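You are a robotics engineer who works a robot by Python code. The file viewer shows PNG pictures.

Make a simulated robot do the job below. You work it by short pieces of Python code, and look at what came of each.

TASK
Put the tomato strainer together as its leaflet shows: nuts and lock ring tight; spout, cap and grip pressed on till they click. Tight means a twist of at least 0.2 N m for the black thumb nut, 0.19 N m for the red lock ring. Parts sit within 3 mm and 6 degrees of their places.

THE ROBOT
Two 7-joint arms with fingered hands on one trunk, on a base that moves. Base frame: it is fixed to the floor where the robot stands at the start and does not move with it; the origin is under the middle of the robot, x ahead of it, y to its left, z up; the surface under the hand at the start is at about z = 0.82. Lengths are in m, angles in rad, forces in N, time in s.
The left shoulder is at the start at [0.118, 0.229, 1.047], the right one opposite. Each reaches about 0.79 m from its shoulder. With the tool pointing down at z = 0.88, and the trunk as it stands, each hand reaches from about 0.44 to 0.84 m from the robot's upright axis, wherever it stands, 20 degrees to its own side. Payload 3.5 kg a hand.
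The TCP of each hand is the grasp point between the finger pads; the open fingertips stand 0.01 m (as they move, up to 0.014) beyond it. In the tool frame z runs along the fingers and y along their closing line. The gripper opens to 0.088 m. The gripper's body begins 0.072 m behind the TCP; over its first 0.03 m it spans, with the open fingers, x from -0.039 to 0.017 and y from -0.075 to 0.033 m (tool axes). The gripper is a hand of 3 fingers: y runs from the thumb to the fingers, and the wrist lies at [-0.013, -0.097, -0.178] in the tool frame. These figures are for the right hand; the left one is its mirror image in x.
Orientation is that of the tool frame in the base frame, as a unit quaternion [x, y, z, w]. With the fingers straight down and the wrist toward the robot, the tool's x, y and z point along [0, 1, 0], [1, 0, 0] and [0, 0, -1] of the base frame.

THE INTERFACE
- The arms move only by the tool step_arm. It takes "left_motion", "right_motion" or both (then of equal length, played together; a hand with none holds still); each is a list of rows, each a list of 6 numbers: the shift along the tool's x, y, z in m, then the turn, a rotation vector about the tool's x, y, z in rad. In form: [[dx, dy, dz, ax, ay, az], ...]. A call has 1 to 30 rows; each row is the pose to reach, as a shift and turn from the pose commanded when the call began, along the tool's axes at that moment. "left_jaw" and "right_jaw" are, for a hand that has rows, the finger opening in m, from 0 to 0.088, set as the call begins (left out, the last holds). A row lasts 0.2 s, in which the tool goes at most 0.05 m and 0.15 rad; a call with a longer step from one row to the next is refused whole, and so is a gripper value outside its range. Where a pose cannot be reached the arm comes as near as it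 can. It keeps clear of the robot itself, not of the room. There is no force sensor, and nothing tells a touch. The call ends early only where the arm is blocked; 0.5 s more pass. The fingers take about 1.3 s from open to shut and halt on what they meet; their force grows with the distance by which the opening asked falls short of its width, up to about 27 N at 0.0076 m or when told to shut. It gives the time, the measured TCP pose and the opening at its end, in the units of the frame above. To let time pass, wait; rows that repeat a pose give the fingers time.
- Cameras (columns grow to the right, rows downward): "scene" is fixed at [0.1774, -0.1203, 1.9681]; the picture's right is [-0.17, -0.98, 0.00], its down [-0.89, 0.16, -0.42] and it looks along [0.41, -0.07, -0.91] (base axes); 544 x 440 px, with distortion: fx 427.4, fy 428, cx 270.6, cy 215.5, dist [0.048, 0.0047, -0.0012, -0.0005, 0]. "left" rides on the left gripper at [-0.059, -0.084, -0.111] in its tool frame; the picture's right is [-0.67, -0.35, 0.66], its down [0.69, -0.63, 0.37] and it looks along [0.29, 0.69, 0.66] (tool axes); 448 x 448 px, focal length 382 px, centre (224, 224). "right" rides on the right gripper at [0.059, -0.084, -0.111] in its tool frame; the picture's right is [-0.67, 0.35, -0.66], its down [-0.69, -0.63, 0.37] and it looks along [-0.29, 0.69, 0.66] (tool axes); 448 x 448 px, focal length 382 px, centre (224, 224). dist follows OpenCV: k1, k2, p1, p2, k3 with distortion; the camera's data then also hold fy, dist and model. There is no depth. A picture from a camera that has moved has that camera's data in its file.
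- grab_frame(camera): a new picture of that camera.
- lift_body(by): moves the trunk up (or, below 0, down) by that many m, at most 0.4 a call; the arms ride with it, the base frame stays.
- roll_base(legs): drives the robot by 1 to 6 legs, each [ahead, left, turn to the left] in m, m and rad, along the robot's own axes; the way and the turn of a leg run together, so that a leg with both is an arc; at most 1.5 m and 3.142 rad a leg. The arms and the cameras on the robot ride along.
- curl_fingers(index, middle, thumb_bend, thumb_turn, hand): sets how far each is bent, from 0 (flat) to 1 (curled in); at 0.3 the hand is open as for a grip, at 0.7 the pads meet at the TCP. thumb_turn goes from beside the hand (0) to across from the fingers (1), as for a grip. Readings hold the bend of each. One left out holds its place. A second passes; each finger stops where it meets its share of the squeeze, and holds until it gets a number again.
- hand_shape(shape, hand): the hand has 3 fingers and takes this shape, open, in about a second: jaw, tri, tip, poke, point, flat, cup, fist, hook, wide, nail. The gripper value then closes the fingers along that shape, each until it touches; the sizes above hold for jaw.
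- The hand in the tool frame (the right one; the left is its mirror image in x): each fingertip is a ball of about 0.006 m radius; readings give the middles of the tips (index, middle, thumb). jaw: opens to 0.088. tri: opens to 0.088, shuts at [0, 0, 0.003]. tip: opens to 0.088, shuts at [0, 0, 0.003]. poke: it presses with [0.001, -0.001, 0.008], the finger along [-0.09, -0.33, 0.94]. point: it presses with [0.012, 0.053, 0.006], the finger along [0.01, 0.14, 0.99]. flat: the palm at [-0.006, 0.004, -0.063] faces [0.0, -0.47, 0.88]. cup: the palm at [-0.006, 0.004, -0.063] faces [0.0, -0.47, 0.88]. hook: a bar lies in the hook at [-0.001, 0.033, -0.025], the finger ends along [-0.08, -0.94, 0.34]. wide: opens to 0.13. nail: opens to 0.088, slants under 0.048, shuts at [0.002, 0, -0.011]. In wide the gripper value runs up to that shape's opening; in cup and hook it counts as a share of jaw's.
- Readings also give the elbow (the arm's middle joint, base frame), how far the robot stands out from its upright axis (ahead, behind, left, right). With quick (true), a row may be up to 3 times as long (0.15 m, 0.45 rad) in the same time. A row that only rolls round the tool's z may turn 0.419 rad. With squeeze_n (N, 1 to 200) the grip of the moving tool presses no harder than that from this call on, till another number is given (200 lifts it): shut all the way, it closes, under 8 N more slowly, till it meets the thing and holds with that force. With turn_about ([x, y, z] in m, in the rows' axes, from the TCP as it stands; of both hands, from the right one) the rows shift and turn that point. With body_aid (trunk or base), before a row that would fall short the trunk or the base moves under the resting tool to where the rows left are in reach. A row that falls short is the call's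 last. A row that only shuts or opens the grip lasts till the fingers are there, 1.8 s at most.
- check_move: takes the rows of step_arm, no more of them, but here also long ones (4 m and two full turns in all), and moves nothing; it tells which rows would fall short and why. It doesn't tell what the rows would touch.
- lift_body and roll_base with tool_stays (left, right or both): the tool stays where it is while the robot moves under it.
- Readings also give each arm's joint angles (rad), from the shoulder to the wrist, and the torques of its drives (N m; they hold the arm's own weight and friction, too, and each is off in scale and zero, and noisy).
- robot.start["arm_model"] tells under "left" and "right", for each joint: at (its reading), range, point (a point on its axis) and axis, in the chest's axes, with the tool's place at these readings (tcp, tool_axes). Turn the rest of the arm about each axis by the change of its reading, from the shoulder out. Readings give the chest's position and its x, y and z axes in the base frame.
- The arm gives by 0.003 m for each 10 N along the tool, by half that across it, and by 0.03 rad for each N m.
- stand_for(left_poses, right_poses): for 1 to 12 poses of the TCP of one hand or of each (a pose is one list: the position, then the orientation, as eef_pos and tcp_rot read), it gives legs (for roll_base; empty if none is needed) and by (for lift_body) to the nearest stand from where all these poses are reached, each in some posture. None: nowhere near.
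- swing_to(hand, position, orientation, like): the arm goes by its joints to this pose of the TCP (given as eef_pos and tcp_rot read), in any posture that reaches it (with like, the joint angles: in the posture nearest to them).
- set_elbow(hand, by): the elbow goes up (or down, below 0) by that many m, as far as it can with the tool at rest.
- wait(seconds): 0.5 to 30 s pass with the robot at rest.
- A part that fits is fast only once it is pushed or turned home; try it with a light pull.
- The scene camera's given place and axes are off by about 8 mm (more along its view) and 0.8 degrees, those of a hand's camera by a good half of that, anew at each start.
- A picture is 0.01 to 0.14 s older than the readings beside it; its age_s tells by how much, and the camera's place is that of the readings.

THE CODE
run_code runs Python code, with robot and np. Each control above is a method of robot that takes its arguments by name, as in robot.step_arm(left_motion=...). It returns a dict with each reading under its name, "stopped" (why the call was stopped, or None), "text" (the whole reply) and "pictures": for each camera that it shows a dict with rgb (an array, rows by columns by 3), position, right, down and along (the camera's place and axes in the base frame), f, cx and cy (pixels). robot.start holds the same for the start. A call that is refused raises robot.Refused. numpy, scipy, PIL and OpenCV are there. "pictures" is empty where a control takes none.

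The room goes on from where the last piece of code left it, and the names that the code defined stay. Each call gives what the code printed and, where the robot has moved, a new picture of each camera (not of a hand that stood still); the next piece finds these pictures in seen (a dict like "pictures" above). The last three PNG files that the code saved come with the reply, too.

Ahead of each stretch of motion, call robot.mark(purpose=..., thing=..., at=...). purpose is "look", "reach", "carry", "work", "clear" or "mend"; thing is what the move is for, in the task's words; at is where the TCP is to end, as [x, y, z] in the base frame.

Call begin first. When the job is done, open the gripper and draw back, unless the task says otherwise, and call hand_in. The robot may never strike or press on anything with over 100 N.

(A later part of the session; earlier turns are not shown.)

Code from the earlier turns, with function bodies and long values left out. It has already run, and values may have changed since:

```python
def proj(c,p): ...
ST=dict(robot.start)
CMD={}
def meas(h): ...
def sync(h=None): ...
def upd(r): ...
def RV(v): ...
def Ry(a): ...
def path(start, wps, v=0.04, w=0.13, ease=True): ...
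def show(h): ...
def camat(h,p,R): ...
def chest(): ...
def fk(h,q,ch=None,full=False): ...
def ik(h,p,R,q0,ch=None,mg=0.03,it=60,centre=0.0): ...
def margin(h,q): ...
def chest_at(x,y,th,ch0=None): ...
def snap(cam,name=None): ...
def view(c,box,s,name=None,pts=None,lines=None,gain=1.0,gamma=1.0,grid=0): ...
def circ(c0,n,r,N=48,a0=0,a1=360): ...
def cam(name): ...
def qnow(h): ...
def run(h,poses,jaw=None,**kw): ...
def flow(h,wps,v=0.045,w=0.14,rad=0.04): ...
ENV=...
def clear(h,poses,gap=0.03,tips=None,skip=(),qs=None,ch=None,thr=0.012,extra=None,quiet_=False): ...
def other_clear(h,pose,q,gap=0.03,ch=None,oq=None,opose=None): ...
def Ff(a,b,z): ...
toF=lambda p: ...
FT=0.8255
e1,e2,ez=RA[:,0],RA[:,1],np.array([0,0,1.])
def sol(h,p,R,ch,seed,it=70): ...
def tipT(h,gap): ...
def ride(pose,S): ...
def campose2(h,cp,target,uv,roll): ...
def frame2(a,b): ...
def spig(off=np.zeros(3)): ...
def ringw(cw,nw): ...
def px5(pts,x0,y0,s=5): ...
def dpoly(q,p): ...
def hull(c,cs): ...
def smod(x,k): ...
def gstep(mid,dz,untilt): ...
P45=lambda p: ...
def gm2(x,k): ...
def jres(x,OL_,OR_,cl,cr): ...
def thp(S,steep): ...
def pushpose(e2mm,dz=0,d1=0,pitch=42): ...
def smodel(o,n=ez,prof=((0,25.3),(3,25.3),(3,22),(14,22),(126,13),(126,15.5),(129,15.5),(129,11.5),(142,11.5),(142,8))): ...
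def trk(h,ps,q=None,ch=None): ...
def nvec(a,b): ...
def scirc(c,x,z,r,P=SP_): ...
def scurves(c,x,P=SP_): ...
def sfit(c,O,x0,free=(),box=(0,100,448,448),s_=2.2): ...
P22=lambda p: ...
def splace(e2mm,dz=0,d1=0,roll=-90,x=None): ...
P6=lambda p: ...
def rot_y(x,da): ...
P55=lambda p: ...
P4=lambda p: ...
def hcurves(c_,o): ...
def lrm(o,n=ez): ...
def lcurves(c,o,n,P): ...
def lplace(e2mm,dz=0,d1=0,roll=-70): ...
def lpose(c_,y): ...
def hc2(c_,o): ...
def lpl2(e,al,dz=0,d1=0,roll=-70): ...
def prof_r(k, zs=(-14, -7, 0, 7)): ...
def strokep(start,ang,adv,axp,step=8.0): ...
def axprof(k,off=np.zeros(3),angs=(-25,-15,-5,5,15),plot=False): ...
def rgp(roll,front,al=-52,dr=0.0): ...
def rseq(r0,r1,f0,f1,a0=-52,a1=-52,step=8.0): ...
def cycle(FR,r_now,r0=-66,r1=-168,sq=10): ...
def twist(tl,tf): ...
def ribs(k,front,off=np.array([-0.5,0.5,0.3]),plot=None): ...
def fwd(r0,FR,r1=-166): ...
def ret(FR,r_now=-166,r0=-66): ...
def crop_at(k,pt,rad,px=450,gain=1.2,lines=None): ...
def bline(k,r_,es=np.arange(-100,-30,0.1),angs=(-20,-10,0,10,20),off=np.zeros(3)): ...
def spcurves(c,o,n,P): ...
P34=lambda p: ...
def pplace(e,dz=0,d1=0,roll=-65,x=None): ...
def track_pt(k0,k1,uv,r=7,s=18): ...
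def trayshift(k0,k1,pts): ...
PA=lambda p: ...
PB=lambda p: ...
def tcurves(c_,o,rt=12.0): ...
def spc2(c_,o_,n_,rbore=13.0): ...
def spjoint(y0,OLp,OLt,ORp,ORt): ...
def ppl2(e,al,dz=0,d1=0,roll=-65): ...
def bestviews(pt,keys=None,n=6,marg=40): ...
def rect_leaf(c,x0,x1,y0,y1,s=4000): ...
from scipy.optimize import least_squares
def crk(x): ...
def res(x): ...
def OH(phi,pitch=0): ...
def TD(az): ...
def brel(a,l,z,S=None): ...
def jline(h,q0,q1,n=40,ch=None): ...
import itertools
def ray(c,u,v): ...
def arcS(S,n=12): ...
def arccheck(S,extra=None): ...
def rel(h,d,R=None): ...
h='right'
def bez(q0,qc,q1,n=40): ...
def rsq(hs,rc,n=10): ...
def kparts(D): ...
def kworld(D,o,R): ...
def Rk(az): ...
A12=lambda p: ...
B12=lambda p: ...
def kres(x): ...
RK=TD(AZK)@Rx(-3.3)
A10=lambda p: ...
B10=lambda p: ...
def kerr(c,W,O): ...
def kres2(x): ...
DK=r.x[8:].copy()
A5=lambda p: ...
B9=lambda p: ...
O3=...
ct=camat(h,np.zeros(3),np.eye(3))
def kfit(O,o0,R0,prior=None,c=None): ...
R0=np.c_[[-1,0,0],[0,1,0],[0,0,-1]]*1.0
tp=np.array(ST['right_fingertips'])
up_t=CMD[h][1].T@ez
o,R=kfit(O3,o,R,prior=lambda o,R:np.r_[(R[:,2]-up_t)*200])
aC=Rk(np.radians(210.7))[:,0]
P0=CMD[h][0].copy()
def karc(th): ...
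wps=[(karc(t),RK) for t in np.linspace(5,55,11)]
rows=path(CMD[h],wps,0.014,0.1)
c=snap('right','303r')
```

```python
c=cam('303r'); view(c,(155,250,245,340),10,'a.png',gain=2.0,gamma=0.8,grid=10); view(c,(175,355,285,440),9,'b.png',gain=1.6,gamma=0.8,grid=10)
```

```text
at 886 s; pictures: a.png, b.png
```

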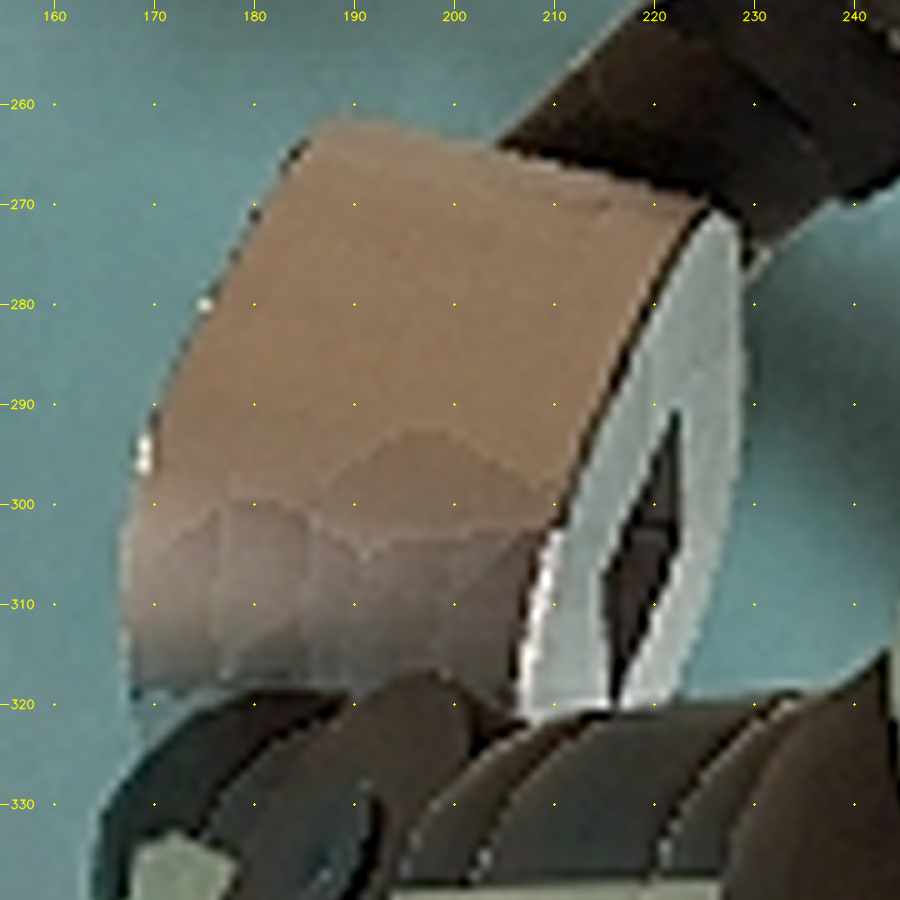

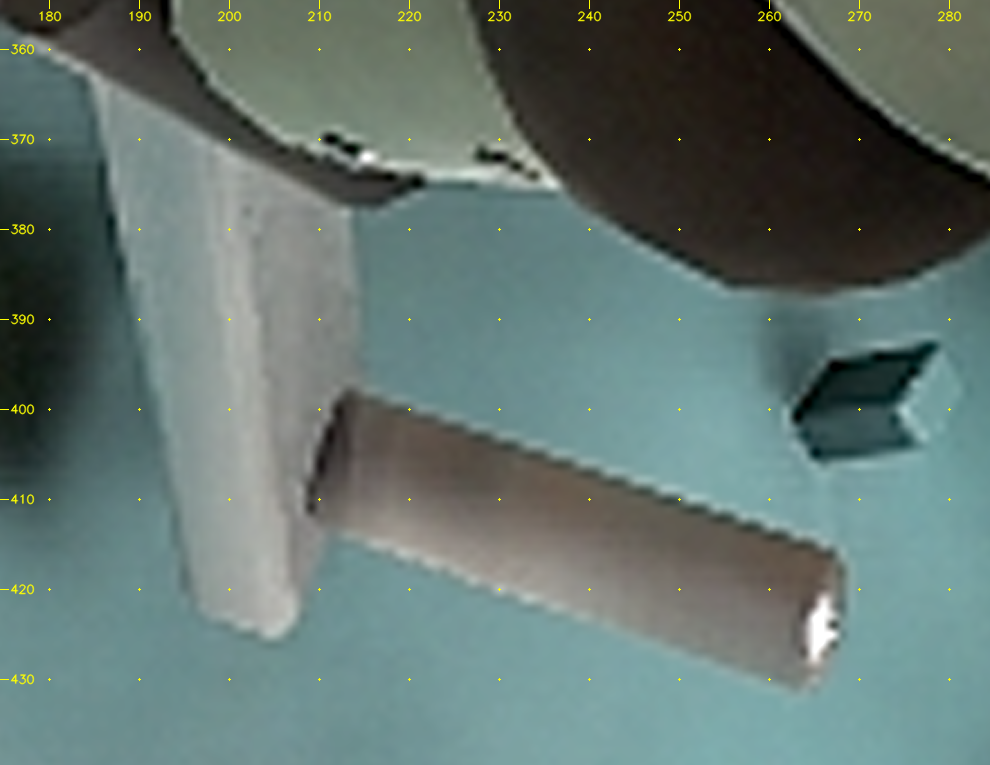

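```python
A=lambda p:px5(p,155,250,10); B=lambda p:px5(p,175,355,9)
O4=dict(hole=A([(680,405),(685,540),(612,715),(601,575)]),top=A([(715,205),(748,370),(725,545),(680,690),(630,345),(540,560)]),bot=A([(330,122),(500,148),(650,183),(240,240),(150,420),(120,560),(130,680)]),
 arm=B([(92,85),(140,380),(192,600),(355,220),(360,350),(240,632)]),pin=B([(360,388),(820,545),(330,527),(790,688),(310,505)]),pinc=B([(828,620)]))
def kshow(o,R,Rt=None):
    Rt=CMD[h][1] if Rt is None else Rt; tp=np.array(ST['right_fingertips'])
    print('o',(o*1e3).round(2),'a',R[:,0].round(3),'u',R[:,2].round(3),'pivot from tool z %.1f'%np.degrees(np.arctan2(-R[0,0],R[2,0])),'world a',(Rt@R[:,0]).round(3)); print('tips in crank frame',((tp[[0,2]]-o)@R*1e3).round(1).tolist())
Ri=Ry(50)@R; oi=np.array([0,-0.002,0.003])-Ri[:,2]*0.0085
o,R=kfit(O4,oi,Ri); kshow(o,R); print('end height',(CMD[h][0]+CMD[h][1]@(o+R[:,0]*0.1046))[2]-FT)
KT=(o,R)
```

```text
rms 0.59 sd [0.2  0.32 0.4  0.17 0.09 0.19]
o [ 6.34 -3.25  8.1 ] a [-0.718 -0.011  0.696] u [-0.696  0.034 -0.717] pivot from tool z 45.9 world a [-0.6   -0.395 -0.696]
tips in crank frame [[1.1, 17.1, 8.8], [1.0, -16.6, 7.7]]
end height 0.012147327955764564
at 886 s; pictures: none, as the robot has not moved
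```

```python
P2=(CMD[h][0]+aC*0.06+ez*0.06,RV(ez*np.radians(12))@RK@Ry(-27))
rows=path(CMD[h],[P2],0.014,0.06); q2=trk(h,rows); clear(h,rows,tips=tipT(h,0.02),qs=q2,thr=0.05); print(min(other_clear(h,rows[i],q2[i],0.03) for i in range(len(rows))),P2[0],P2[1][:,2],fk(h,q2[-1],None,True)[2][3])
```

```text
trk n 10 maxerr 0.0 min margin 0.15 max dq 0.07 end [ 2.52  0.46 -2.1   1.23  2.69 -2.27  2.45]
clear: all > 50 mm ((np.float64(58.7), 'crankpin', 0, 'thumbtip'))
(np.float64(0.061), 'fore', 'thumbtip') [0.7126 0.1577 0.9787] [-0.297  -0.3472 -0.8895] [0.5078 0.0746 1.2092]
at 886 s; pictures: none, as the robot has not moved
```

```python
for yw,dd in ((30,(-0.04,-0.06)),(40,(-0.04,-0.08)),(50,(-0.04,-0.10))):
    P2=(CMD[h][0]+np.r_[dd,0.06],RV(ez*np.radians(yw))@RK@Ry(-27))
    rows=path(CMD[h],[P2],0.014,0.08); q2=trk(h,rows); o=clear(h,rows,tips=tipT(h,0.02),qs=q2,thr=0.05); print(min(other_clear(h,rows[i],q2[i],0.03) for i in range(len(rows))),P2[0],P2[1][:,2],fk(h,q2[-1],None,True)[2][3])
    if yw==40: rowsK=rows
r=run(h,rowsK,0.0,squeeze_n=5); show(h); print(ST['right_elbow'],ST['right_fingertips']); c=snap('right','304r'); cs=snap('scene','304s')
view(c,(100,230,310,448),4.5,'a.png',gain=1.6,gamma=0.8,grid=20)
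```

```text
trk n 10 maxerr 0.0 min margin 0.16 max dq 0.09 end [ 2.46  0.69 -1.92  1.5   2.31 -2.15  2.25]
clear: all > 50 mm ((np.float64(57.9), 'crankpin', 0, 'thumbtip'))
(np.float64(0.072), 'wrist', 'thumbtip') [0.7241 0.1283 0.9787] [-0.1752 -0.422  -0.8895] [0.5137 0.0071 1.2086]
trk n 12 maxerr 0.0 min margin 0.16 max dq 0.09 end [ 2.4   0.83 -1.82  1.67  2.13 -2.1   2.13]
clear: all > 50 mm ((np.float64(57.4), 'crankpin', 0, 'thumbtip'))
(np.float64(0.081), 'wrist', 'thumbtip') [0.7241 0.1083 0.9787] [-0.0992 -0.446  -0.8895] [ 0.5123 -0.0377  1.2009]
trk n 14 maxerr 0.0 min margin 0.16 max dq 0.09 end [ 2.32  0.98 -1.71  1.81  1.97 -2.05  1.98]
clear: all > 50 mm ((np.float64(56.3), 'crankpin', 1, 'thumbtip'))
(np.float64(0.094), 'fore', 'thumbtip') [0.7241 0.0883 0.9787] [-0.0203 -0.4564 -0.8895] [ 0.5075 -0.0826  1.1849]
right t 889.5 pos [0.7249 0.109  0.9794] err [0.7523 0.6979 0.7332] rot err [-0.0811  0.047  -0.4244] gap 0.0203 
   q [2.244, 0.848, -1.578, 1.663, 2.178, -2.393, 2.279] tau [10.38, 3.82, 4.66, -1.32, -0.63, -0.42, 0.0]
[0.5297, -0.0546, 1.1636] [[-0.0003, 0.0141, 0.0031], [-0.0071, -0.0019, -0.0495], [0.0005, -0.019, 0.002]]
at 890 s; pictures: scene, right, a.png
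```

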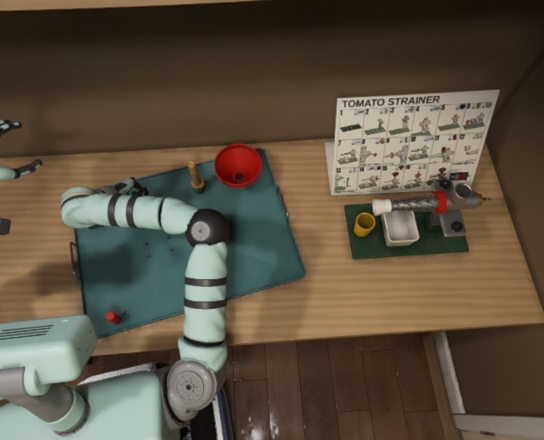

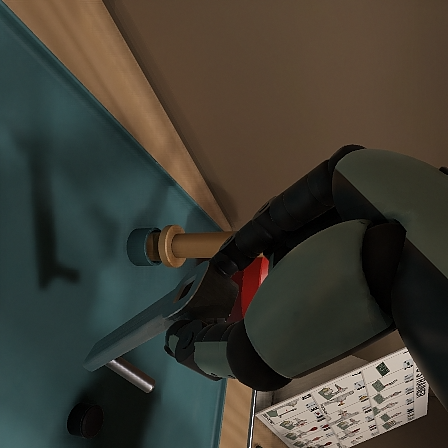

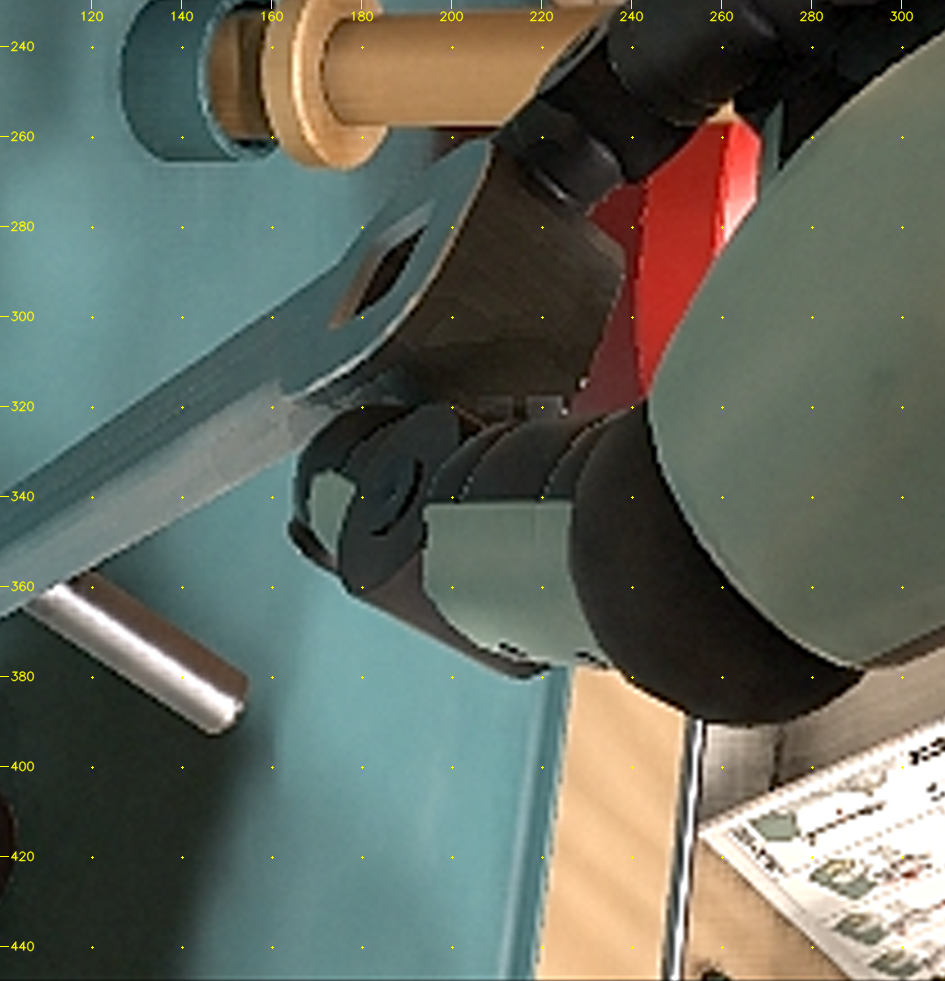

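```python
c=cam('304r'); view(c,(155,250,250,335),10,'a.png',gain=2.6,gamma=0.8,grid=10); view(c,(75,310,170,400),10,'b.png',gain=1.8,gamma=0.8,grid=10)
```

```text
at 890 s; pictures: a.png, b.png
```

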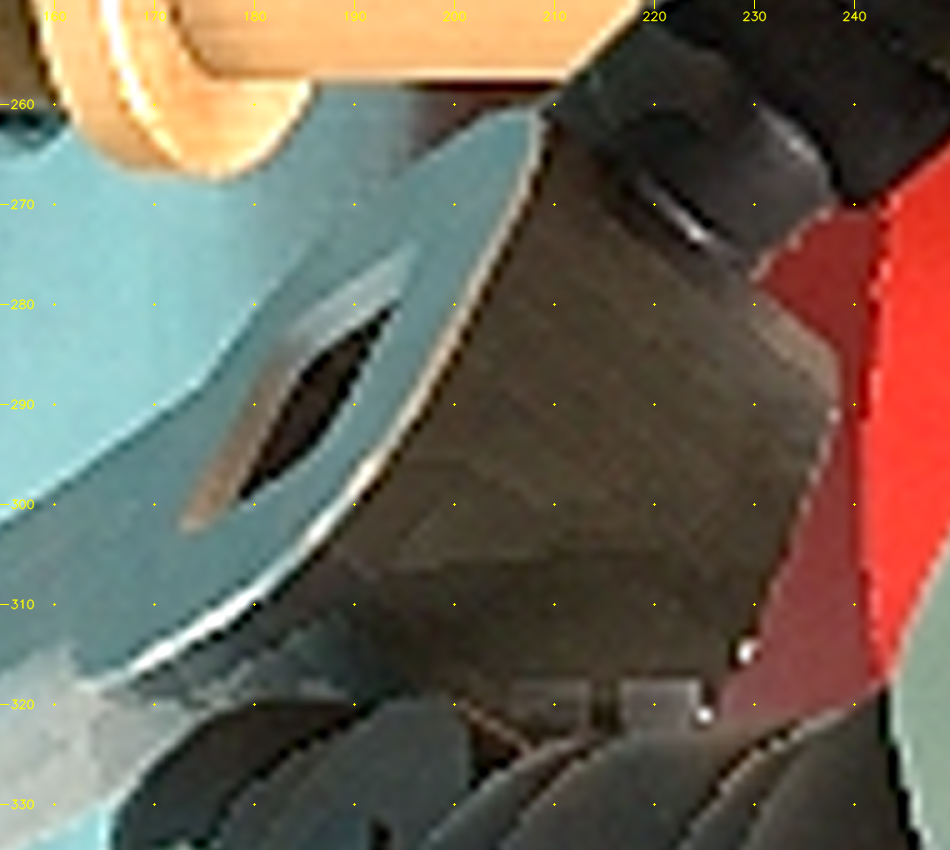

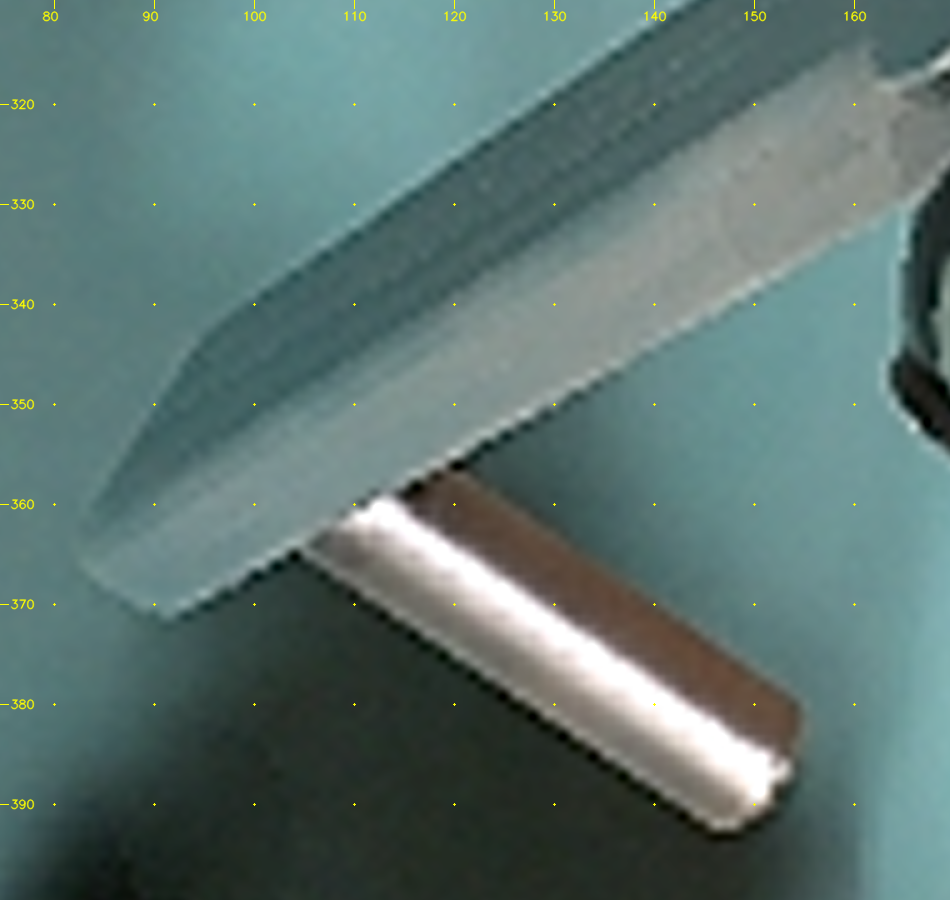

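```python
A=lambda p:px5(p,155,250,10); B=lambda p:px5(p,75,310,10)
O5=dict(inner=A([(520,105),(430,150),(260,305),(545,150),(470,320),(380,470),(260,600),(140,672)]),bot=A([(650,205),(800,315),(840,395),(790,550),(745,665)]),
 arm=B([(680,3),(450,160),(215,325),(130,455),(110,592),(200,605),(560,400),(880,222)]),pin=B([(480,475),(795,698),(310,565),(700,822),(775,800),(803,740)]))
mouth=A([(420,242),(280,345),(178,530),(325,445)])
Ri=Ry(40)@KT[1]; oi=np.array([0,-0.002,0.003])-Ri[:,2]*0.0085
o,R=kfit(O5,oi,Ri,prior=lambda o,R:[(o+R[:,2]*0.008)[1]*1e3*1.0+2.7]); kshow(o,R); KT=(o,R)
for uv in mouth:
    p,d=ray(ct,*uv); t=((o-p)@R[:,2])/(d@R[:,2]); print(((p+d*t-o)@R*1e3).round(1))
W=kworld(DK,o,R); view(cam('304r'),(75,240,255,400),6,'a.png',gain=2,gamma=0.8,lines=[proj(ct,v) for v in W.values()])
```

```text
rms 0.67 sd [0.19 0.31 0.36 0.15 0.07 0.23]
o [ 8.16 -2.46  3.76] a [-0.106 -0.047  0.993] u [-0.994  0.025 -0.105] pivot from tool z 6.1 world a [-0.176 -0.516 -0.838]
tips in crank frame [[-0.5, 16.3, 8.9], [-0.2, -16.8, 7.4]]
[-4.4  5.6  0. ]
[ 5.6  5.  -0. ]
[ 6.5 -4.3  0. ]
[-4.7 -5.  -0. ]
at 890 s; pictures: a.png
```

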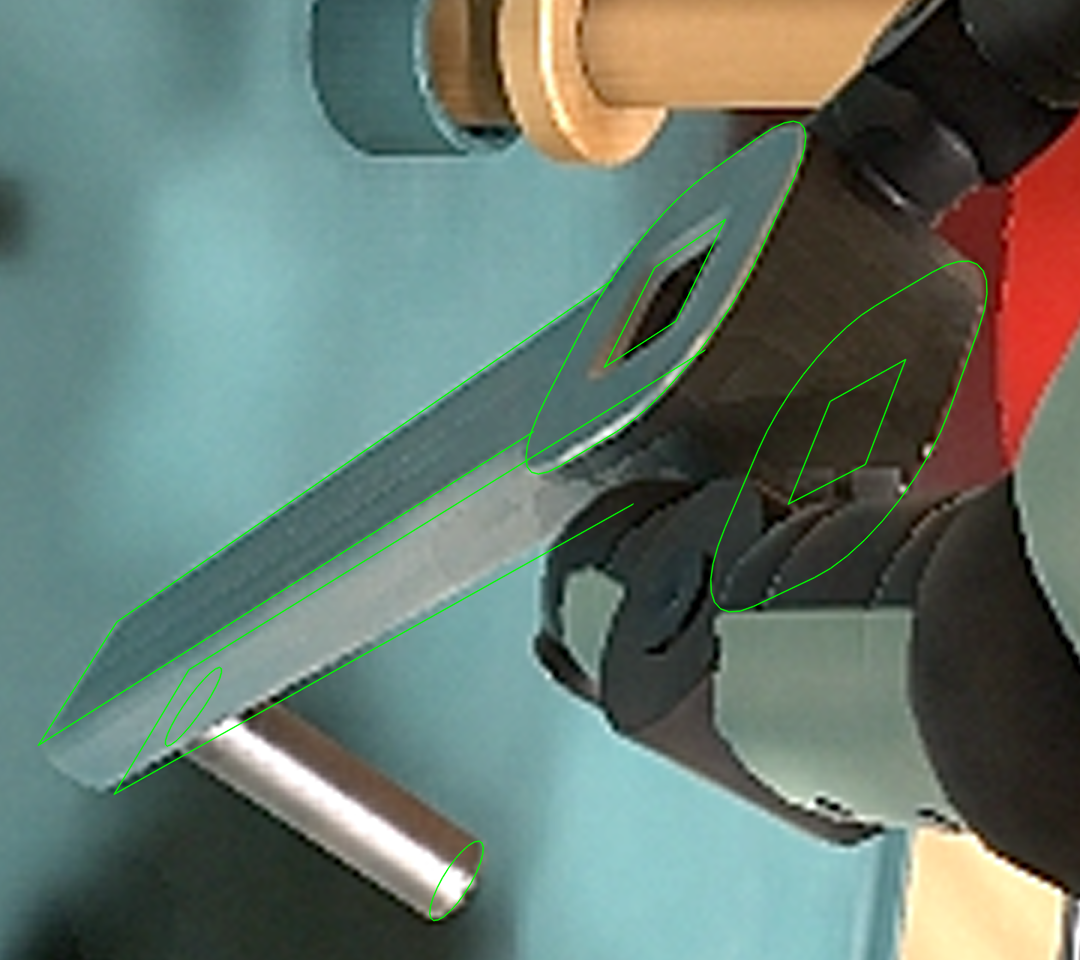

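```python
RKF=np.c_[-ez,np.cross(-e2,-ez),-e2]; print(RKF.round(2),np.linalg.det(RKF))
def kplace(e2in,d1=0,dz=0,KT_=None,Rw=None):
    o,R=KT_ or KT; Rt=(RKF if Rw is None else Rw)@R.T; return Ff(d1,e2in,33+dz)-Rt@o,Rt
def kextra(KT_=None):
    o,R=KT_ or KT; P=np.vstack([np.c_[np.linspace(15,100,8),np.zeros(8),np.full(8,4)],np.c_[np.full(4,95),np.zeros(4),np.linspace(12,36,4)],[[0,0,8]]])*1e-3
    return o+P@R.T,np.r_[[0.008]*8,[0.004]*4,0.013]
for k in ('crank','crankhub','crankpin'): ENV.pop(k,None)
Sn=ST['robot x, y, heading']; S2=(0.08,-0.2,-0.4)
PFin=kplace(-100); Dn=RV(ez*(Sn[2]-S2[2]))
for (a,l,z) in [(0.50,-0.26,1.02),(0.52,-0.24,1.02),(0.47,-0.26,1.02)]:
    PC=(brel(a,l,z),Dn@PFin[1]); rows=path(CMD[h],[PC],0.03,0.1); q2=trk(h,rows); o=clear(h,rows,tips=tipT(h,0.02),qs=q2,thr=0.05,extra=kextra())
    ch2=chest_at(*S2); P2_=ride(PC,S2); print('at S2',P2_[0].round(3),fk(h,q2[-1],ch2,True)[2][3].round(3))
    print(min((clear(h,[ride(PC,Sx)],tips=tipT(h,0.02),qs=[q2[-1]],ch=chest_at(*Sx),quiet_=True,extra=kextra())[0]+(i,) for i,Sx in enumerate(arcS(S2))),key=lambda o:o[0]))
    rr=path(P2_,[(Ff(-60,-112,40),PFin[1]),PFin]); q3=trk(h,rr,q2[-1],ch2); clear(h,rr,tips=tipT(h,0.02),qs=q3,ch=ch2,thr=0.05,extra=kextra())
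print('base margin',min(0.36+0.125*y-0.252-x for x,y,t in arcS(S2)))
```

```text
[[-0.    0.99 -0.11]
 [-0.   -0.11 -0.99]
 [-1.    0.   -0.  ]] 0.9999999999999999
trk n 10 maxerr 0.0 min margin 0.37 max dq 0.19 end [ 1.89  1.81 -1.11  2.14  2.13 -1.34  1.02]
clear: [(45.1, 'post01', 0, 'held')]
at S2 [ 0.439 -0.634  1.02 ] [ 0.064 -0.746  1.125]
(np.float64(38.7), 'tub', 0, 'held', 8)
trk n 7 maxerr 0.0 min margin 0.43 max dq 0.15 end [ 1.73  1.42 -1.06  1.33  2.12 -1.35  0.49]
clear: [(3.0, 'shaft', 6, 'held'), (24.6, 'plate', 1, 'held'), (32.5, 'nutN', 1, 'held'), (36.0, 'bush', 6, 'held'), (41.7, 'rightwall', 3, 'upper'), (44.0, 'barrel', 6, 'held')]
trk n 10 maxerr 0.0 min margin 0.42 max dq 0.17 end [ 1.89  1.7  -1.09  2.09  2.08 -1.37  1.09]
clear: [(45.0, 'post01', 0, 'held')]
at S2 [ 0.465 -0.624  1.02 ] [ 0.096 -0.749  1.123]
(np.float64(19.4), 'spout', 0, 'indextip', 8)
trk n 7 maxerr 0.0 min margin 0.48 max dq 0.14 end [ 1.71  1.42 -1.03  1.33  2.11 -1.36  0.5 ]
clear: [(3.0, 'shaft', 6, 'held'), (8.8, 'plate', 1, 'held'), (14.5, 'nutN', 1, 'held'), (36.0, 'bush', 6, 'held'), (36.8, 'barrel', 2, 'indextip'), (37.5, 'inlet', 1, 'index'), (41.4, 'rightwall', 3, 'upper')]
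trk n 10 maxerr 0.0 min margin 0.27 max dq 0.20 end [ 1.93  1.9  -1.12  2.24  2.16 -1.33  1.04]
clear: [(44.3, 'post01', 0, 'held')]
at S2 [ 0.412 -0.623  1.02 ] [ 0.038 -0.74   1.127]
(np.float64(48.8), 'rightwall', 0, 'upper', 11)
trk n 7 maxerr 0.0 min margin 0.34 max dq 0.17 end [ 1.75  1.43 -1.1   1.34  2.13 -1.33  0.48]
clear: [(3.0, 'shaft', 6, 'held'), (28.7, 'plate', 2, 'held'), (36.0, 'bush', 6, 'held'), (42.2, 'rightwall', 3, 'upper'), (44.0, 'barrel', 6, 'held'), (44.0, 'nutN', 2, 'held')]
base margin -0.01966673377301914
at 890 s; pictures: none, as the robot has not moved
```

```python
def legs_to(Ss):
    x0,y0,t0=ST['robot x, y, heading']; L=[]; A=[]
    for S in Ss:
        d=RV([0,0,-t0])[:2,:2]@np.array([S[0]-x0,S[1]-y0]); a=S[2]-t0
        V=lambda a:np.array([[np.sin(a),-(1-np.cos(a))],[1-np.cos(a),np.sin(a)]])/a if abs(a)>1e-5 else np.eye(2)
        d=np.linalg.solve(V(a),d); L.append([float(d[0]),float(d[1]),float(a)])
        for s in np.linspace(0,1,9)[1:]:
            p=RV([0,0,t0])[:2,:2]@V(a*s)@(d*s)+np.array([x0,y0]); A.append((p[0],p[1],t0+a*s))
        x0,y0,t0=S
    return L,A
def waycheck(Ss,extra=None,eh='right'):
    L,A=legs_to(Ss); bm_=min(0.36+0.125*y-0.252-x for x,y,t in A); print('base margin to table %.3f'%bm_); ok=1e9
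    for hh in ('left','right'):
        tp=np.array(ST[hh+'_fingertips'])
        o=min((clear(hh,[ride(meas(hh),Sx)],tips=tp,qs=[qnow(hh)],ch=chest_at(*Sx),quiet_=True,extra=extra if hh==eh else None)[0]+(i,) for i,Sx in enumerate(A)),key=lambda o:o[0]); print(hh,o); ok=min(ok,o[0])
    return ok if bm_>-0.003 else -1
def roll_way(Ss,**kw):
    r=upd(robot.roll_base(legs=legs_to(Ss)[0],**kw)); sync(); print(r['stopped'],'base',ST['robot x, y, heading'],'stands',ST['stands out'],'t',ST['t']); return r
PC=(brel(0.48,-0.26,1.02),Dn@PFin[1]); rows=path(CMD[h],[PC],0.028,0.1)
robot.mark(purpose='carry',thing='crank',at=Ff(0,-68,36).tolist())
r=run(h,rows,0.0,squeeze_n=11); show(h); print(ST['right_elbow'],ST['right_fingertips']); c=snap('right','305r')
W=kworld(DK,*KT); view(c,(75,240,255,400),6,'a.png',gain=1.5,gamma=0.8,lines=[proj(ct,v) for v in W.values()])
WAY=[(0.092,0.02,-0.19),S2]; waycheck(WAY,kextra())
```

```text
right t 892.0 pos [ 0.6191 -0.0037  1.0198] err [ 0.0988  0.1062 -0.2   ] rot err [ 0.2261  0.1942 -0.0313] gap 0.0193 
   q [1.693, 1.841, -0.869, 2.201, 2.147, -1.365, 1.075] tau [5.22, 4.01, 4.11, -1.61, -0.13, 0.25, 0.04]
[0.3293, -0.2627, 1.1223] [[-0.0004, 0.0131, 0.004], [-0.0071, -0.0019, -0.0495], [0.0005, -0.019, 0.002]]
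base margin to table 0.002
left (np.float64(99.9), 'leftcab', 0, 'upper', 0)
right (np.float64(44.7), 'rightwall', 0, 'upper', 15)
at 892 s; pictures: scene, right, a.png
```

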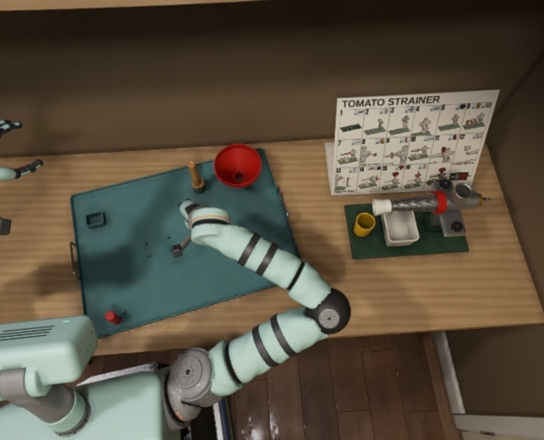

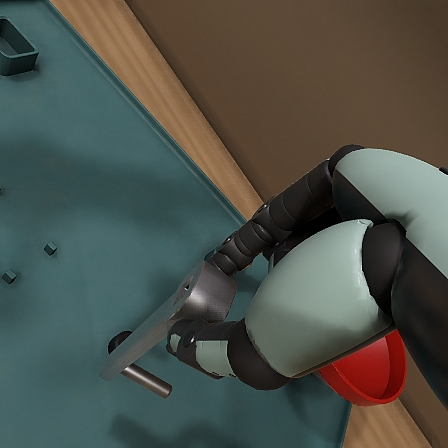

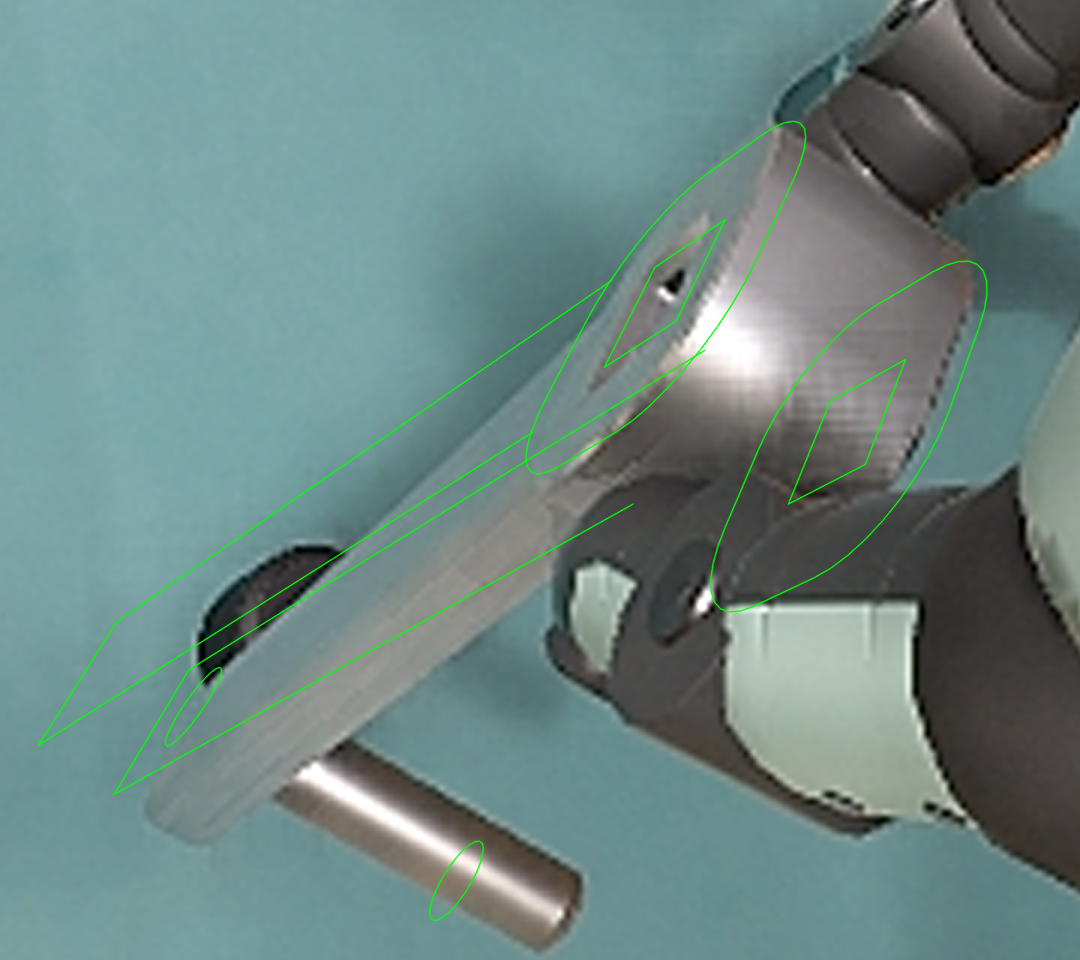

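```python
A=lambda p:px5(p,75,240,6)
O6=dict(bot=A([(860,175),(950,238),(977,280),(950,370),(900,465)]),inner=A([(775,125),(700,180),(610,290),(765,195),(700,330),(590,455)]),arm=A([(560,352),(350,548),(225,665),(175,750),(175,835),(235,822),(380,712),(540,585)]),pin=A([(360,745),(578,872),(280,798),(535,950),(572,925)]))
Ri=Ry(-8)@KT[1]; oi=np.array([0,-0.0027,0.003])-Ri[:,2]*0.008
o,R=kfit(O6,oi,Ri,prior=lambda o,R:[(o+R[:,2]*0.008)[1]*1e3*1.0+2.9]); kshow(o,R); KT=(o,R)
W=kworld(DK,o,R); view(cam('305r'),(75,240,255,400),6,'a.png',gain=1.5,gamma=0.8,lines=[proj(ct,v) for v in W.values()])
```

```text
rms 0.87 sd [0.2  0.32 0.38 0.17 0.07 0.24]
o [ 7.93 -2.63  4.82] a [-0.207 -0.036  0.978] u [-0.977  0.051 -0.206] pivot from tool z 12.0 world a [ 0.039 -0.096 -0.995]
tips in crank frame [[0.4, 15.3, 9.1], [-0.6, -16.8, 7.0]]
at 892 s; pictures: a.png
```

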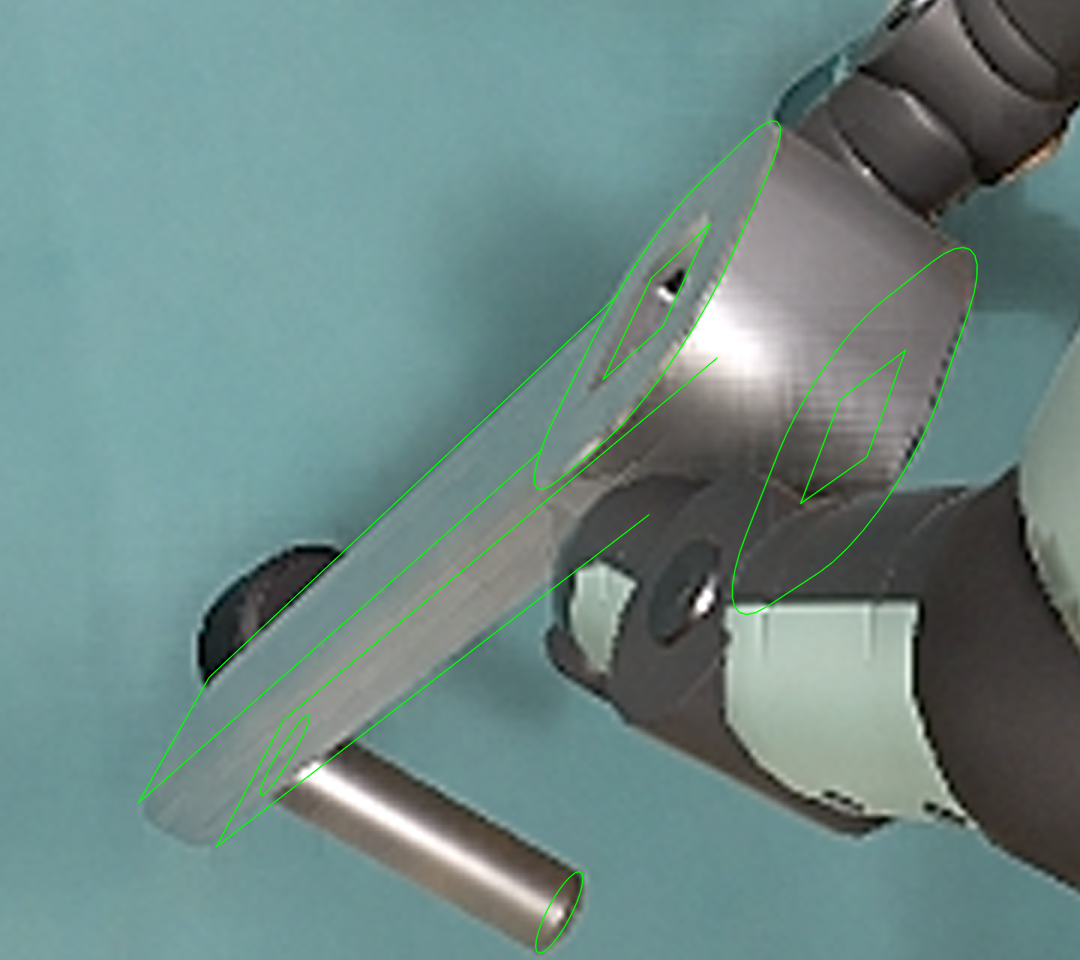

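```python
r=roll_way(WAY); c=snap('right','306r'); snap('scene','306s'); snap('left','306l'); show('right'); show('left'); print(ST['right_elbow'],ST['left_elbow'])
W=kworld(DK,*KT); view(c,(0,0,448,448),2.2,'a.png',gain=1.3,gamma=0.8,lines=[proj(ct,v) for v in W.values()])
```

```text
None base [0.0798, -0.2004, -0.405] stands [0.62, 0.257, 0.36, 0.587] t 895.6
right t 895.6 pos [ 0.4163 -0.6287  1.0189] err [0. 0. 0.] rot err [0. 0. 0.] gap 0.0181 
   q [1.695, 1.841, -0.869, 2.201, 2.149, -1.368, 1.077] tau [5.25, 4.33, 4.37, -1.36, -0.26, 0.4, 0.0]
left t 895.6 pos [ 0.6047 -0.4399  1.2912] err [0. 0. 0.] rot err [0. 0. 0.] gap 0.0609 
   q [1.824, 0.649, -0.375, 1.843, 0.927, -1.473, 1.719] tau [12.97, 4.16, 4.1, -0.53, -0.4, 0.19, 0.03]
[0.0469, -0.7494, 1.1213] [0.5808, -0.095, 1.0584]
at 896 s; pictures: scene, right, left, a.png
```

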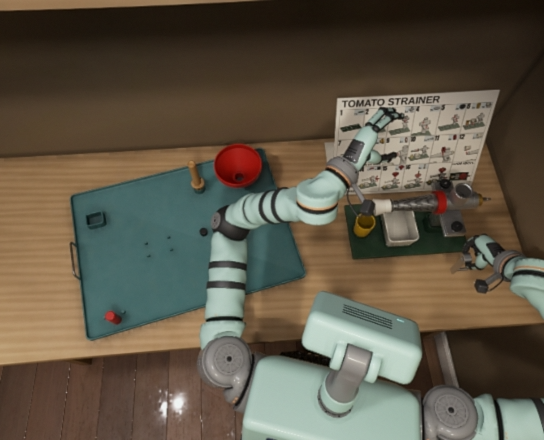

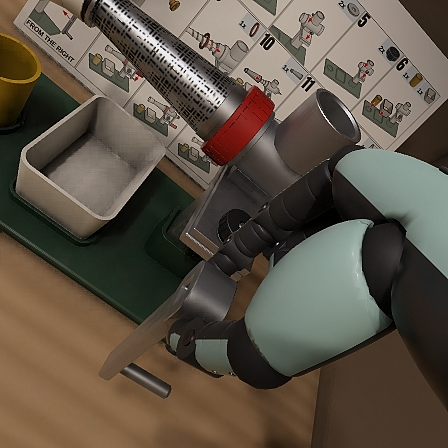

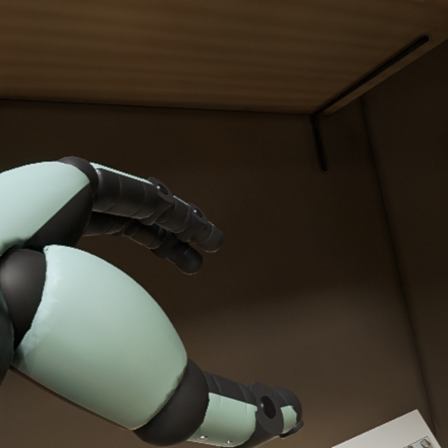

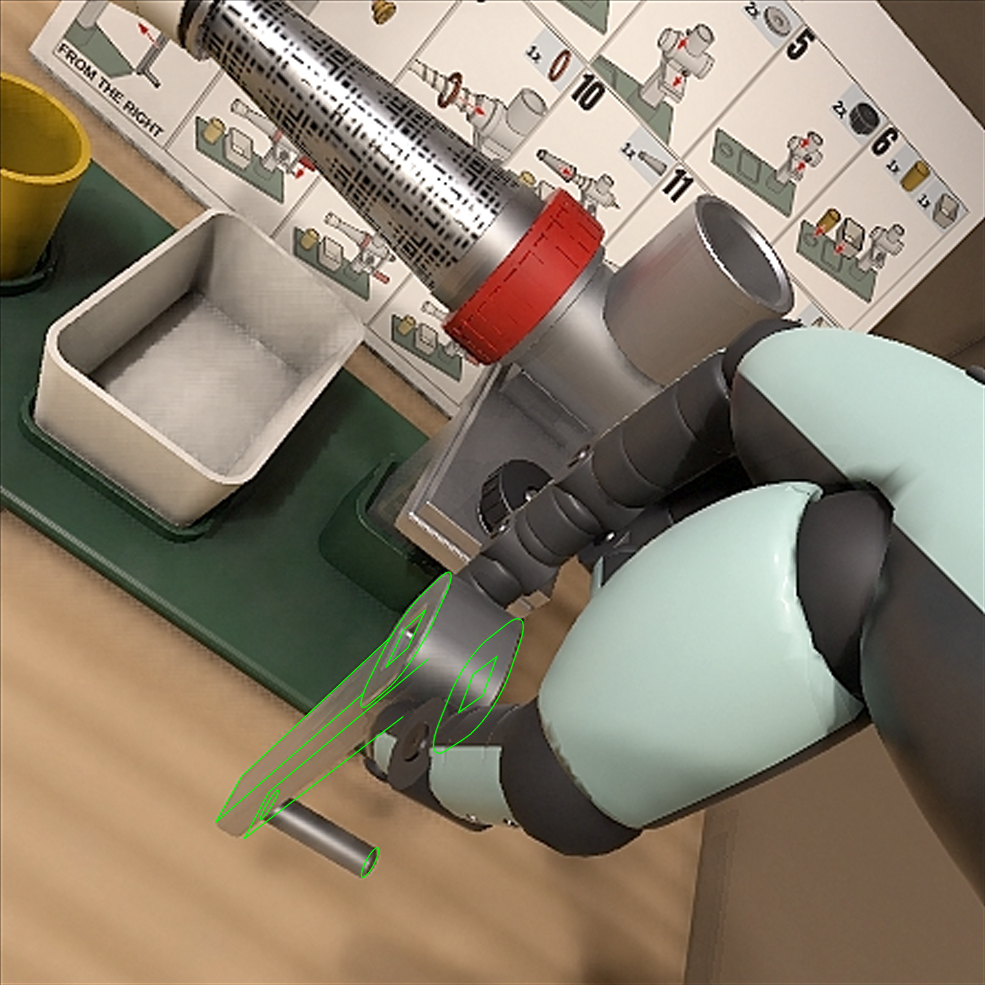

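```python
PFin=kplace(-104); rr=flow(h,[(Ff(-120,-112,45),PFin[1]),PFin],v=0.035,w=0.1,rad=0.06); qR=trk(h,rr); clear(h,rr,tips=tipT(h,0.02),qs=qR,thr=0.05,extra=kextra())
PEnd=kplace(-58); qE,_=ik(h,*PEnd,qR[-1]); clear(h,[PEnd],tips=tipT(h,0.02),qs=[qE],thr=0.03)
chN=chest(); seedV=np.array([1.83,-0.03,-0.96,1.48,0.77,-2.02,1.04]); out=[]
for c1,c2,roll,uv in itertools.product((-250,-280),(0,30,60),(135,150,165,180,195),((224,150),(300,150),(224,90))):
    V=campose2('left',Ff(c1,c2,35),Ff(0,-80,20),uv,roll); q,e_=sol('left',*V,chN,seedV,it=40)
    if e_>1e-3: continue
    c_=clear('left',[V],gap=0.061,qs=[q],quiet_=True)[0]; oc=min(other_clear('left',V,q,0.061,chN,qq,pp)[0] for qq,pp in((qR[-1],PFin),(qE,PEnd)))
    mg=margin('left',q).min(); el=fk('left',q,chN,True)[2][3]
    if mg>0.15 and c_[0]>25 and oc>0.04: out.append((c1,c2,roll,uv,round(mg,2),q.round(2),el.round(2),c_[:2],c_[3],oc))
for o in out: print(o)
```

```text
trk n 9 maxerr 0.0 min margin 0.36 max dq 0.14 end [ 1.62  1.35 -0.88  1.24  2.15 -1.44  0.52]
clear: [(7.0, 'shaft', 8, 'held'), (28.8, 'rightwall', 6, 'wrist'), (39.9, 'bush', 7, 'held'), (47.9, 'barrel', 7, 'held')]
clear: [(0.2, 'bush', 0, 'thumbtip'), (2.0, 'shaft', 0, 'thumbtip'), (8.2, 'barrel', 0, 'thumbtip')]
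(-250, 30, 150, (300, 150), np.float64(0.23), array([ 1.8 , -0.17, -0.97,  1.35,  0.62, -2.2 ,  1.66]), array([ 0.44, -0.29,  0.97]), (np.float64(25.4), 'nutN'), 'indextip', np.float64(0.062))
(-250, 30, 165, (300, 150), np.float64(0.22), array([ 1.94, -0.18, -1.02,  1.25,  0.75, -2.22,  1.5 ]), array([ 0.43, -0.3 ,  1.01]), (np.float64(37.0), 'nutN'), 'indextip', np.float64(0.046))
(-250, 60, 150, (300, 150), np.float64(0.31), array([ 1.71, -0.09, -0.96,  1.54,  0.59, -2.16,  1.59]), array([ 0.46, -0.27,  0.96]), (np.float64(29.6), 'nutN'), 'indextip', np.float64(0.073))
(-250, 60, 165, (300, 150), np.float64(0.31), array([ 1.83, -0.09, -1.  ,  1.46,  0.71, -2.2 ,  1.44]), array([ 0.46, -0.28,  0.99]), (np.float64(39.2), 'nutN'), 'indextip', np.float64(0.055))
(-250, 60, 180, (300, 150), np.float64(0.3), array([ 1.96, -0.11, -1.06,  1.36,  0.81, -2.21,  1.28]), array([ 0.45, -0.29,  1.02]), (np.float64(48.4), 'nutN'), 'indextip', np.float64(0.043))
(-250, 60, 180, (224, 90), np.float64(0.23), array([ 1.91, -0.17, -0.95,  1.28,  1.  , -2.47,  1.43]), array([ 0.44, -0.3 ,  1.01]), (np.float64(30.0), 'nutN'), 'indextip', np.float64(0.07))
(-250, 60, 195, (224, 150), np.float64(0.26), array([ 2.11, -0.14, -1.13,  1.17,  1.11, -2.21,  1.14]), array([ 0.43, -0.3 ,  1.06]), (np.float64(26.2), 'nutN'), 'indextip', np.float64(0.06))
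(-250, 60, 195, (224, 90), np.float64(0.2), array([ 2.04, -0.2 , -1.03,  1.15,  1.07, -2.46,  1.26]), array([ 0.42, -0.31,  1.04]), (np.float64(38.9), 'nutN'), 'indextip', np.float64(0.056))
(-280, 30, 135, (224, 150), np.float64(0.2), array([ 1.69, -0.2 , -0.95,  1.44,  0.67, -2.16,  1.89]), array([ 0.44, -0.29,  0.95]), (np.float64(26.2), 'plate'), 'middletip', np.float64(0.069))
(-280, 30, 150, (224, 150), np.float64(0.2), array([ 1.82, -0.2 , -0.96,  1.35,  0.85, -2.28,  1.77]), array([ 0.43, -0.3 ,  0.98]), (np.float64(29.2), 'nutN'), 'middletip', np.float64(0.059))
(-280, 30, 165, (224, 150), np.float64(0.19), array([ 1.96, -0.21, -1.  ,  1.23,  1.02, -2.34,  1.64]), array([ 0.42, -0.31,  1.01]), (np.float64(32.6), 'nutN'), 'middletip', np.float64(0.049))
(-280, 60, 135, (224, 150), np.float64(0.28), array([ 1.61, -0.12, -0.94,  1.61,  0.65, -2.12,  1.82]), array([ 0.45, -0.27,  0.93]), (np.float64(28.4), 'plate'), 'middletip', np.float64(0.085))
(-280, 60, 135, (300, 150), np.float64(0.21), array([ 1.55, -0.19, -0.93,  1.62,  0.44, -2.24,  1.79]), array([ 0.44, -0.27,  0.91]), (np.float64(32.8), 'table'), 'upper', np.float64(0.071))
(-280, 60, 135, (224, 90), np.float64(0.19), array([ 1.54, -0.21, -0.86,  1.59,  0.7 , -2.34,  1.9 ]), array([ 0.43, -0.27,  0.91]), (np.float64(31.0), 'table'), 'upper', np.float64(0.082))
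(-280, 60, 150, (224, 150), np.float64(0.27), array([ 1.72, -0.13, -0.94,  1.54,  0.81, -2.25,  1.71]), array([ 0.45, -0.28,  0.96]), (np.float64(32.0), 'plate'), 'middletip', np.float64(0.081))
(-280, 60, 150, (300, 150), np.float64(0.21), array([ 1.66, -0.19, -0.93,  1.55,  0.56, -2.32,  1.64]), array([ 0.44, -0.28,  0.94]), (np.float64(50.6), 'nutN'), 'indextip', np.float64(0.064))
(-280, 60, 165, (224, 150), np.float64(0.26), array([ 1.85, -0.14, -0.97,  1.44,  0.97, -2.35,  1.59]), array([ 0.45, -0.29,  0.99]), (np.float64(39.9), 'nutN'), 'middletip', np.float64(0.067))
(-280, 60, 165, (300, 150), np.float64(0.21), array([ 1.79, -0.19, -0.96,  1.47,  0.7 , -2.38,  1.5 ]), array([ 0.44, -0.29,  0.97]), (np.float64(57.2), 'nutN'), 'indextip', np.float64(0.052))
(-280, 60, 180, (224, 150), np.float64(0.24), array([ 1.98, -0.16, -1.02,  1.32,  1.1 , -2.41,  1.46]), array([ 0.43, -0.3 ,  1.02]), (np.float64(42.6), 'nutN'), 'indextip', np.float64(0.051))
at 896 s; pictures: none, as the robot has not moved
```

```python
VK=campose2('left',Ff(-250,60,35),Ff(0,-80,20),(300,150),168); qVK,_=sol('left',*VK,chN,seedV); print(qVK.round(2),toF(VK[0]))
ql=qnow('left'); qs=[ql+(qVK-ql)*s for s in np.linspace(0,1,25)]; ps=[fk('left',q) for q in qs]
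oL=clear('left',ps,gap=0.061,qs=qs,thr=0.05); ocL=min(other_clear('left',p_,q_,0.061,chN,qR[-1],PFin) for p_,q_ in zip(ps,qs)); print(ocL,[toF(p).round().tolist() for p,R in ps[::4]])
print(min(other_clear(h,p_,q_,0.02) for p_,q_ in zip(rr,qR)))
robot.mark(purpose='carry',thing='crank',at=Ff(0,-68,36).tolist())
r=run(h,rr); show(h); print(ST['right_elbow'],ST['chest position']); c=snap('right','307r')
def strainer_lines(c,d=np.zeros(3),ea=0):
    L=[circ(Ff(0,-51,33)+d,e2,0.022),circ(Ff(0,-39,33)+d,e2,0.022),circ(Ff(0,-92+ea,33)+d,e2,0.003),circ(Ff(0,0,90)+d,ez,0.0217)]
    for e_ in (-62,-81): L.append(np.array([Ff(a,e_+ea,33+b)+d for a,b in [(4,4),(-4,4),(-4,-4),(4,-4),(4,4)]]))
    return [(proj(c,x),1) for x in L]
W=kworld(DK,*KT); view(c,(0,0,448,448),2.2,'a.png',gain=1.3,gamma=0.8,lines=[proj(ct,v) for v in W.values()]+strainer_lines(c))
```

```text
[ 1.86 -0.09 -1.01  1.44  0.73 -2.21  1.41] [-105.0478   48.4698   47.5023]
clear: [(30.8, 'inlet', 19, 'indextip'), (41.0, 'nutN', 24, 'indextip'), (42.4, 'lring', 21, 'middletip'), (47.0, 'collar', 21, 'middletip'), (49.7, 'screen', 21, 'middletip')]
(np.float64(0.079), 'wrist', 'upper') [[6.0, 230.0, 342.0], [11.0, 180.0, 282.0], [4.0, 137.0, 222.0], [-13.0, 103.0, 166.0], [-38.0, 78.0, 117.0], [-69.0, 60.0, 77.0], [-105.0, 48.0, 47.0]]
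(np.float64(0.277), 'cam', 'cam')
right t 897.9 pos [ 0.5618 -0.7816  0.9941] err [-0.4613 -0.666   0.9349] rot err [ 0.0565 -0.2277 -0.0392] gap 0.0186 
   q [1.695, 1.386, -0.997, 1.258, 2.18, -1.379, 0.501] tau [9.29, 5.66, 5.16, 0.33, 0.11, 0.5, 0.11]
[0.1802, -0.7542, 1.0809] [0.1397, -0.2277, 1.0215]
at 898 s; pictures: scene, right, a.png
```

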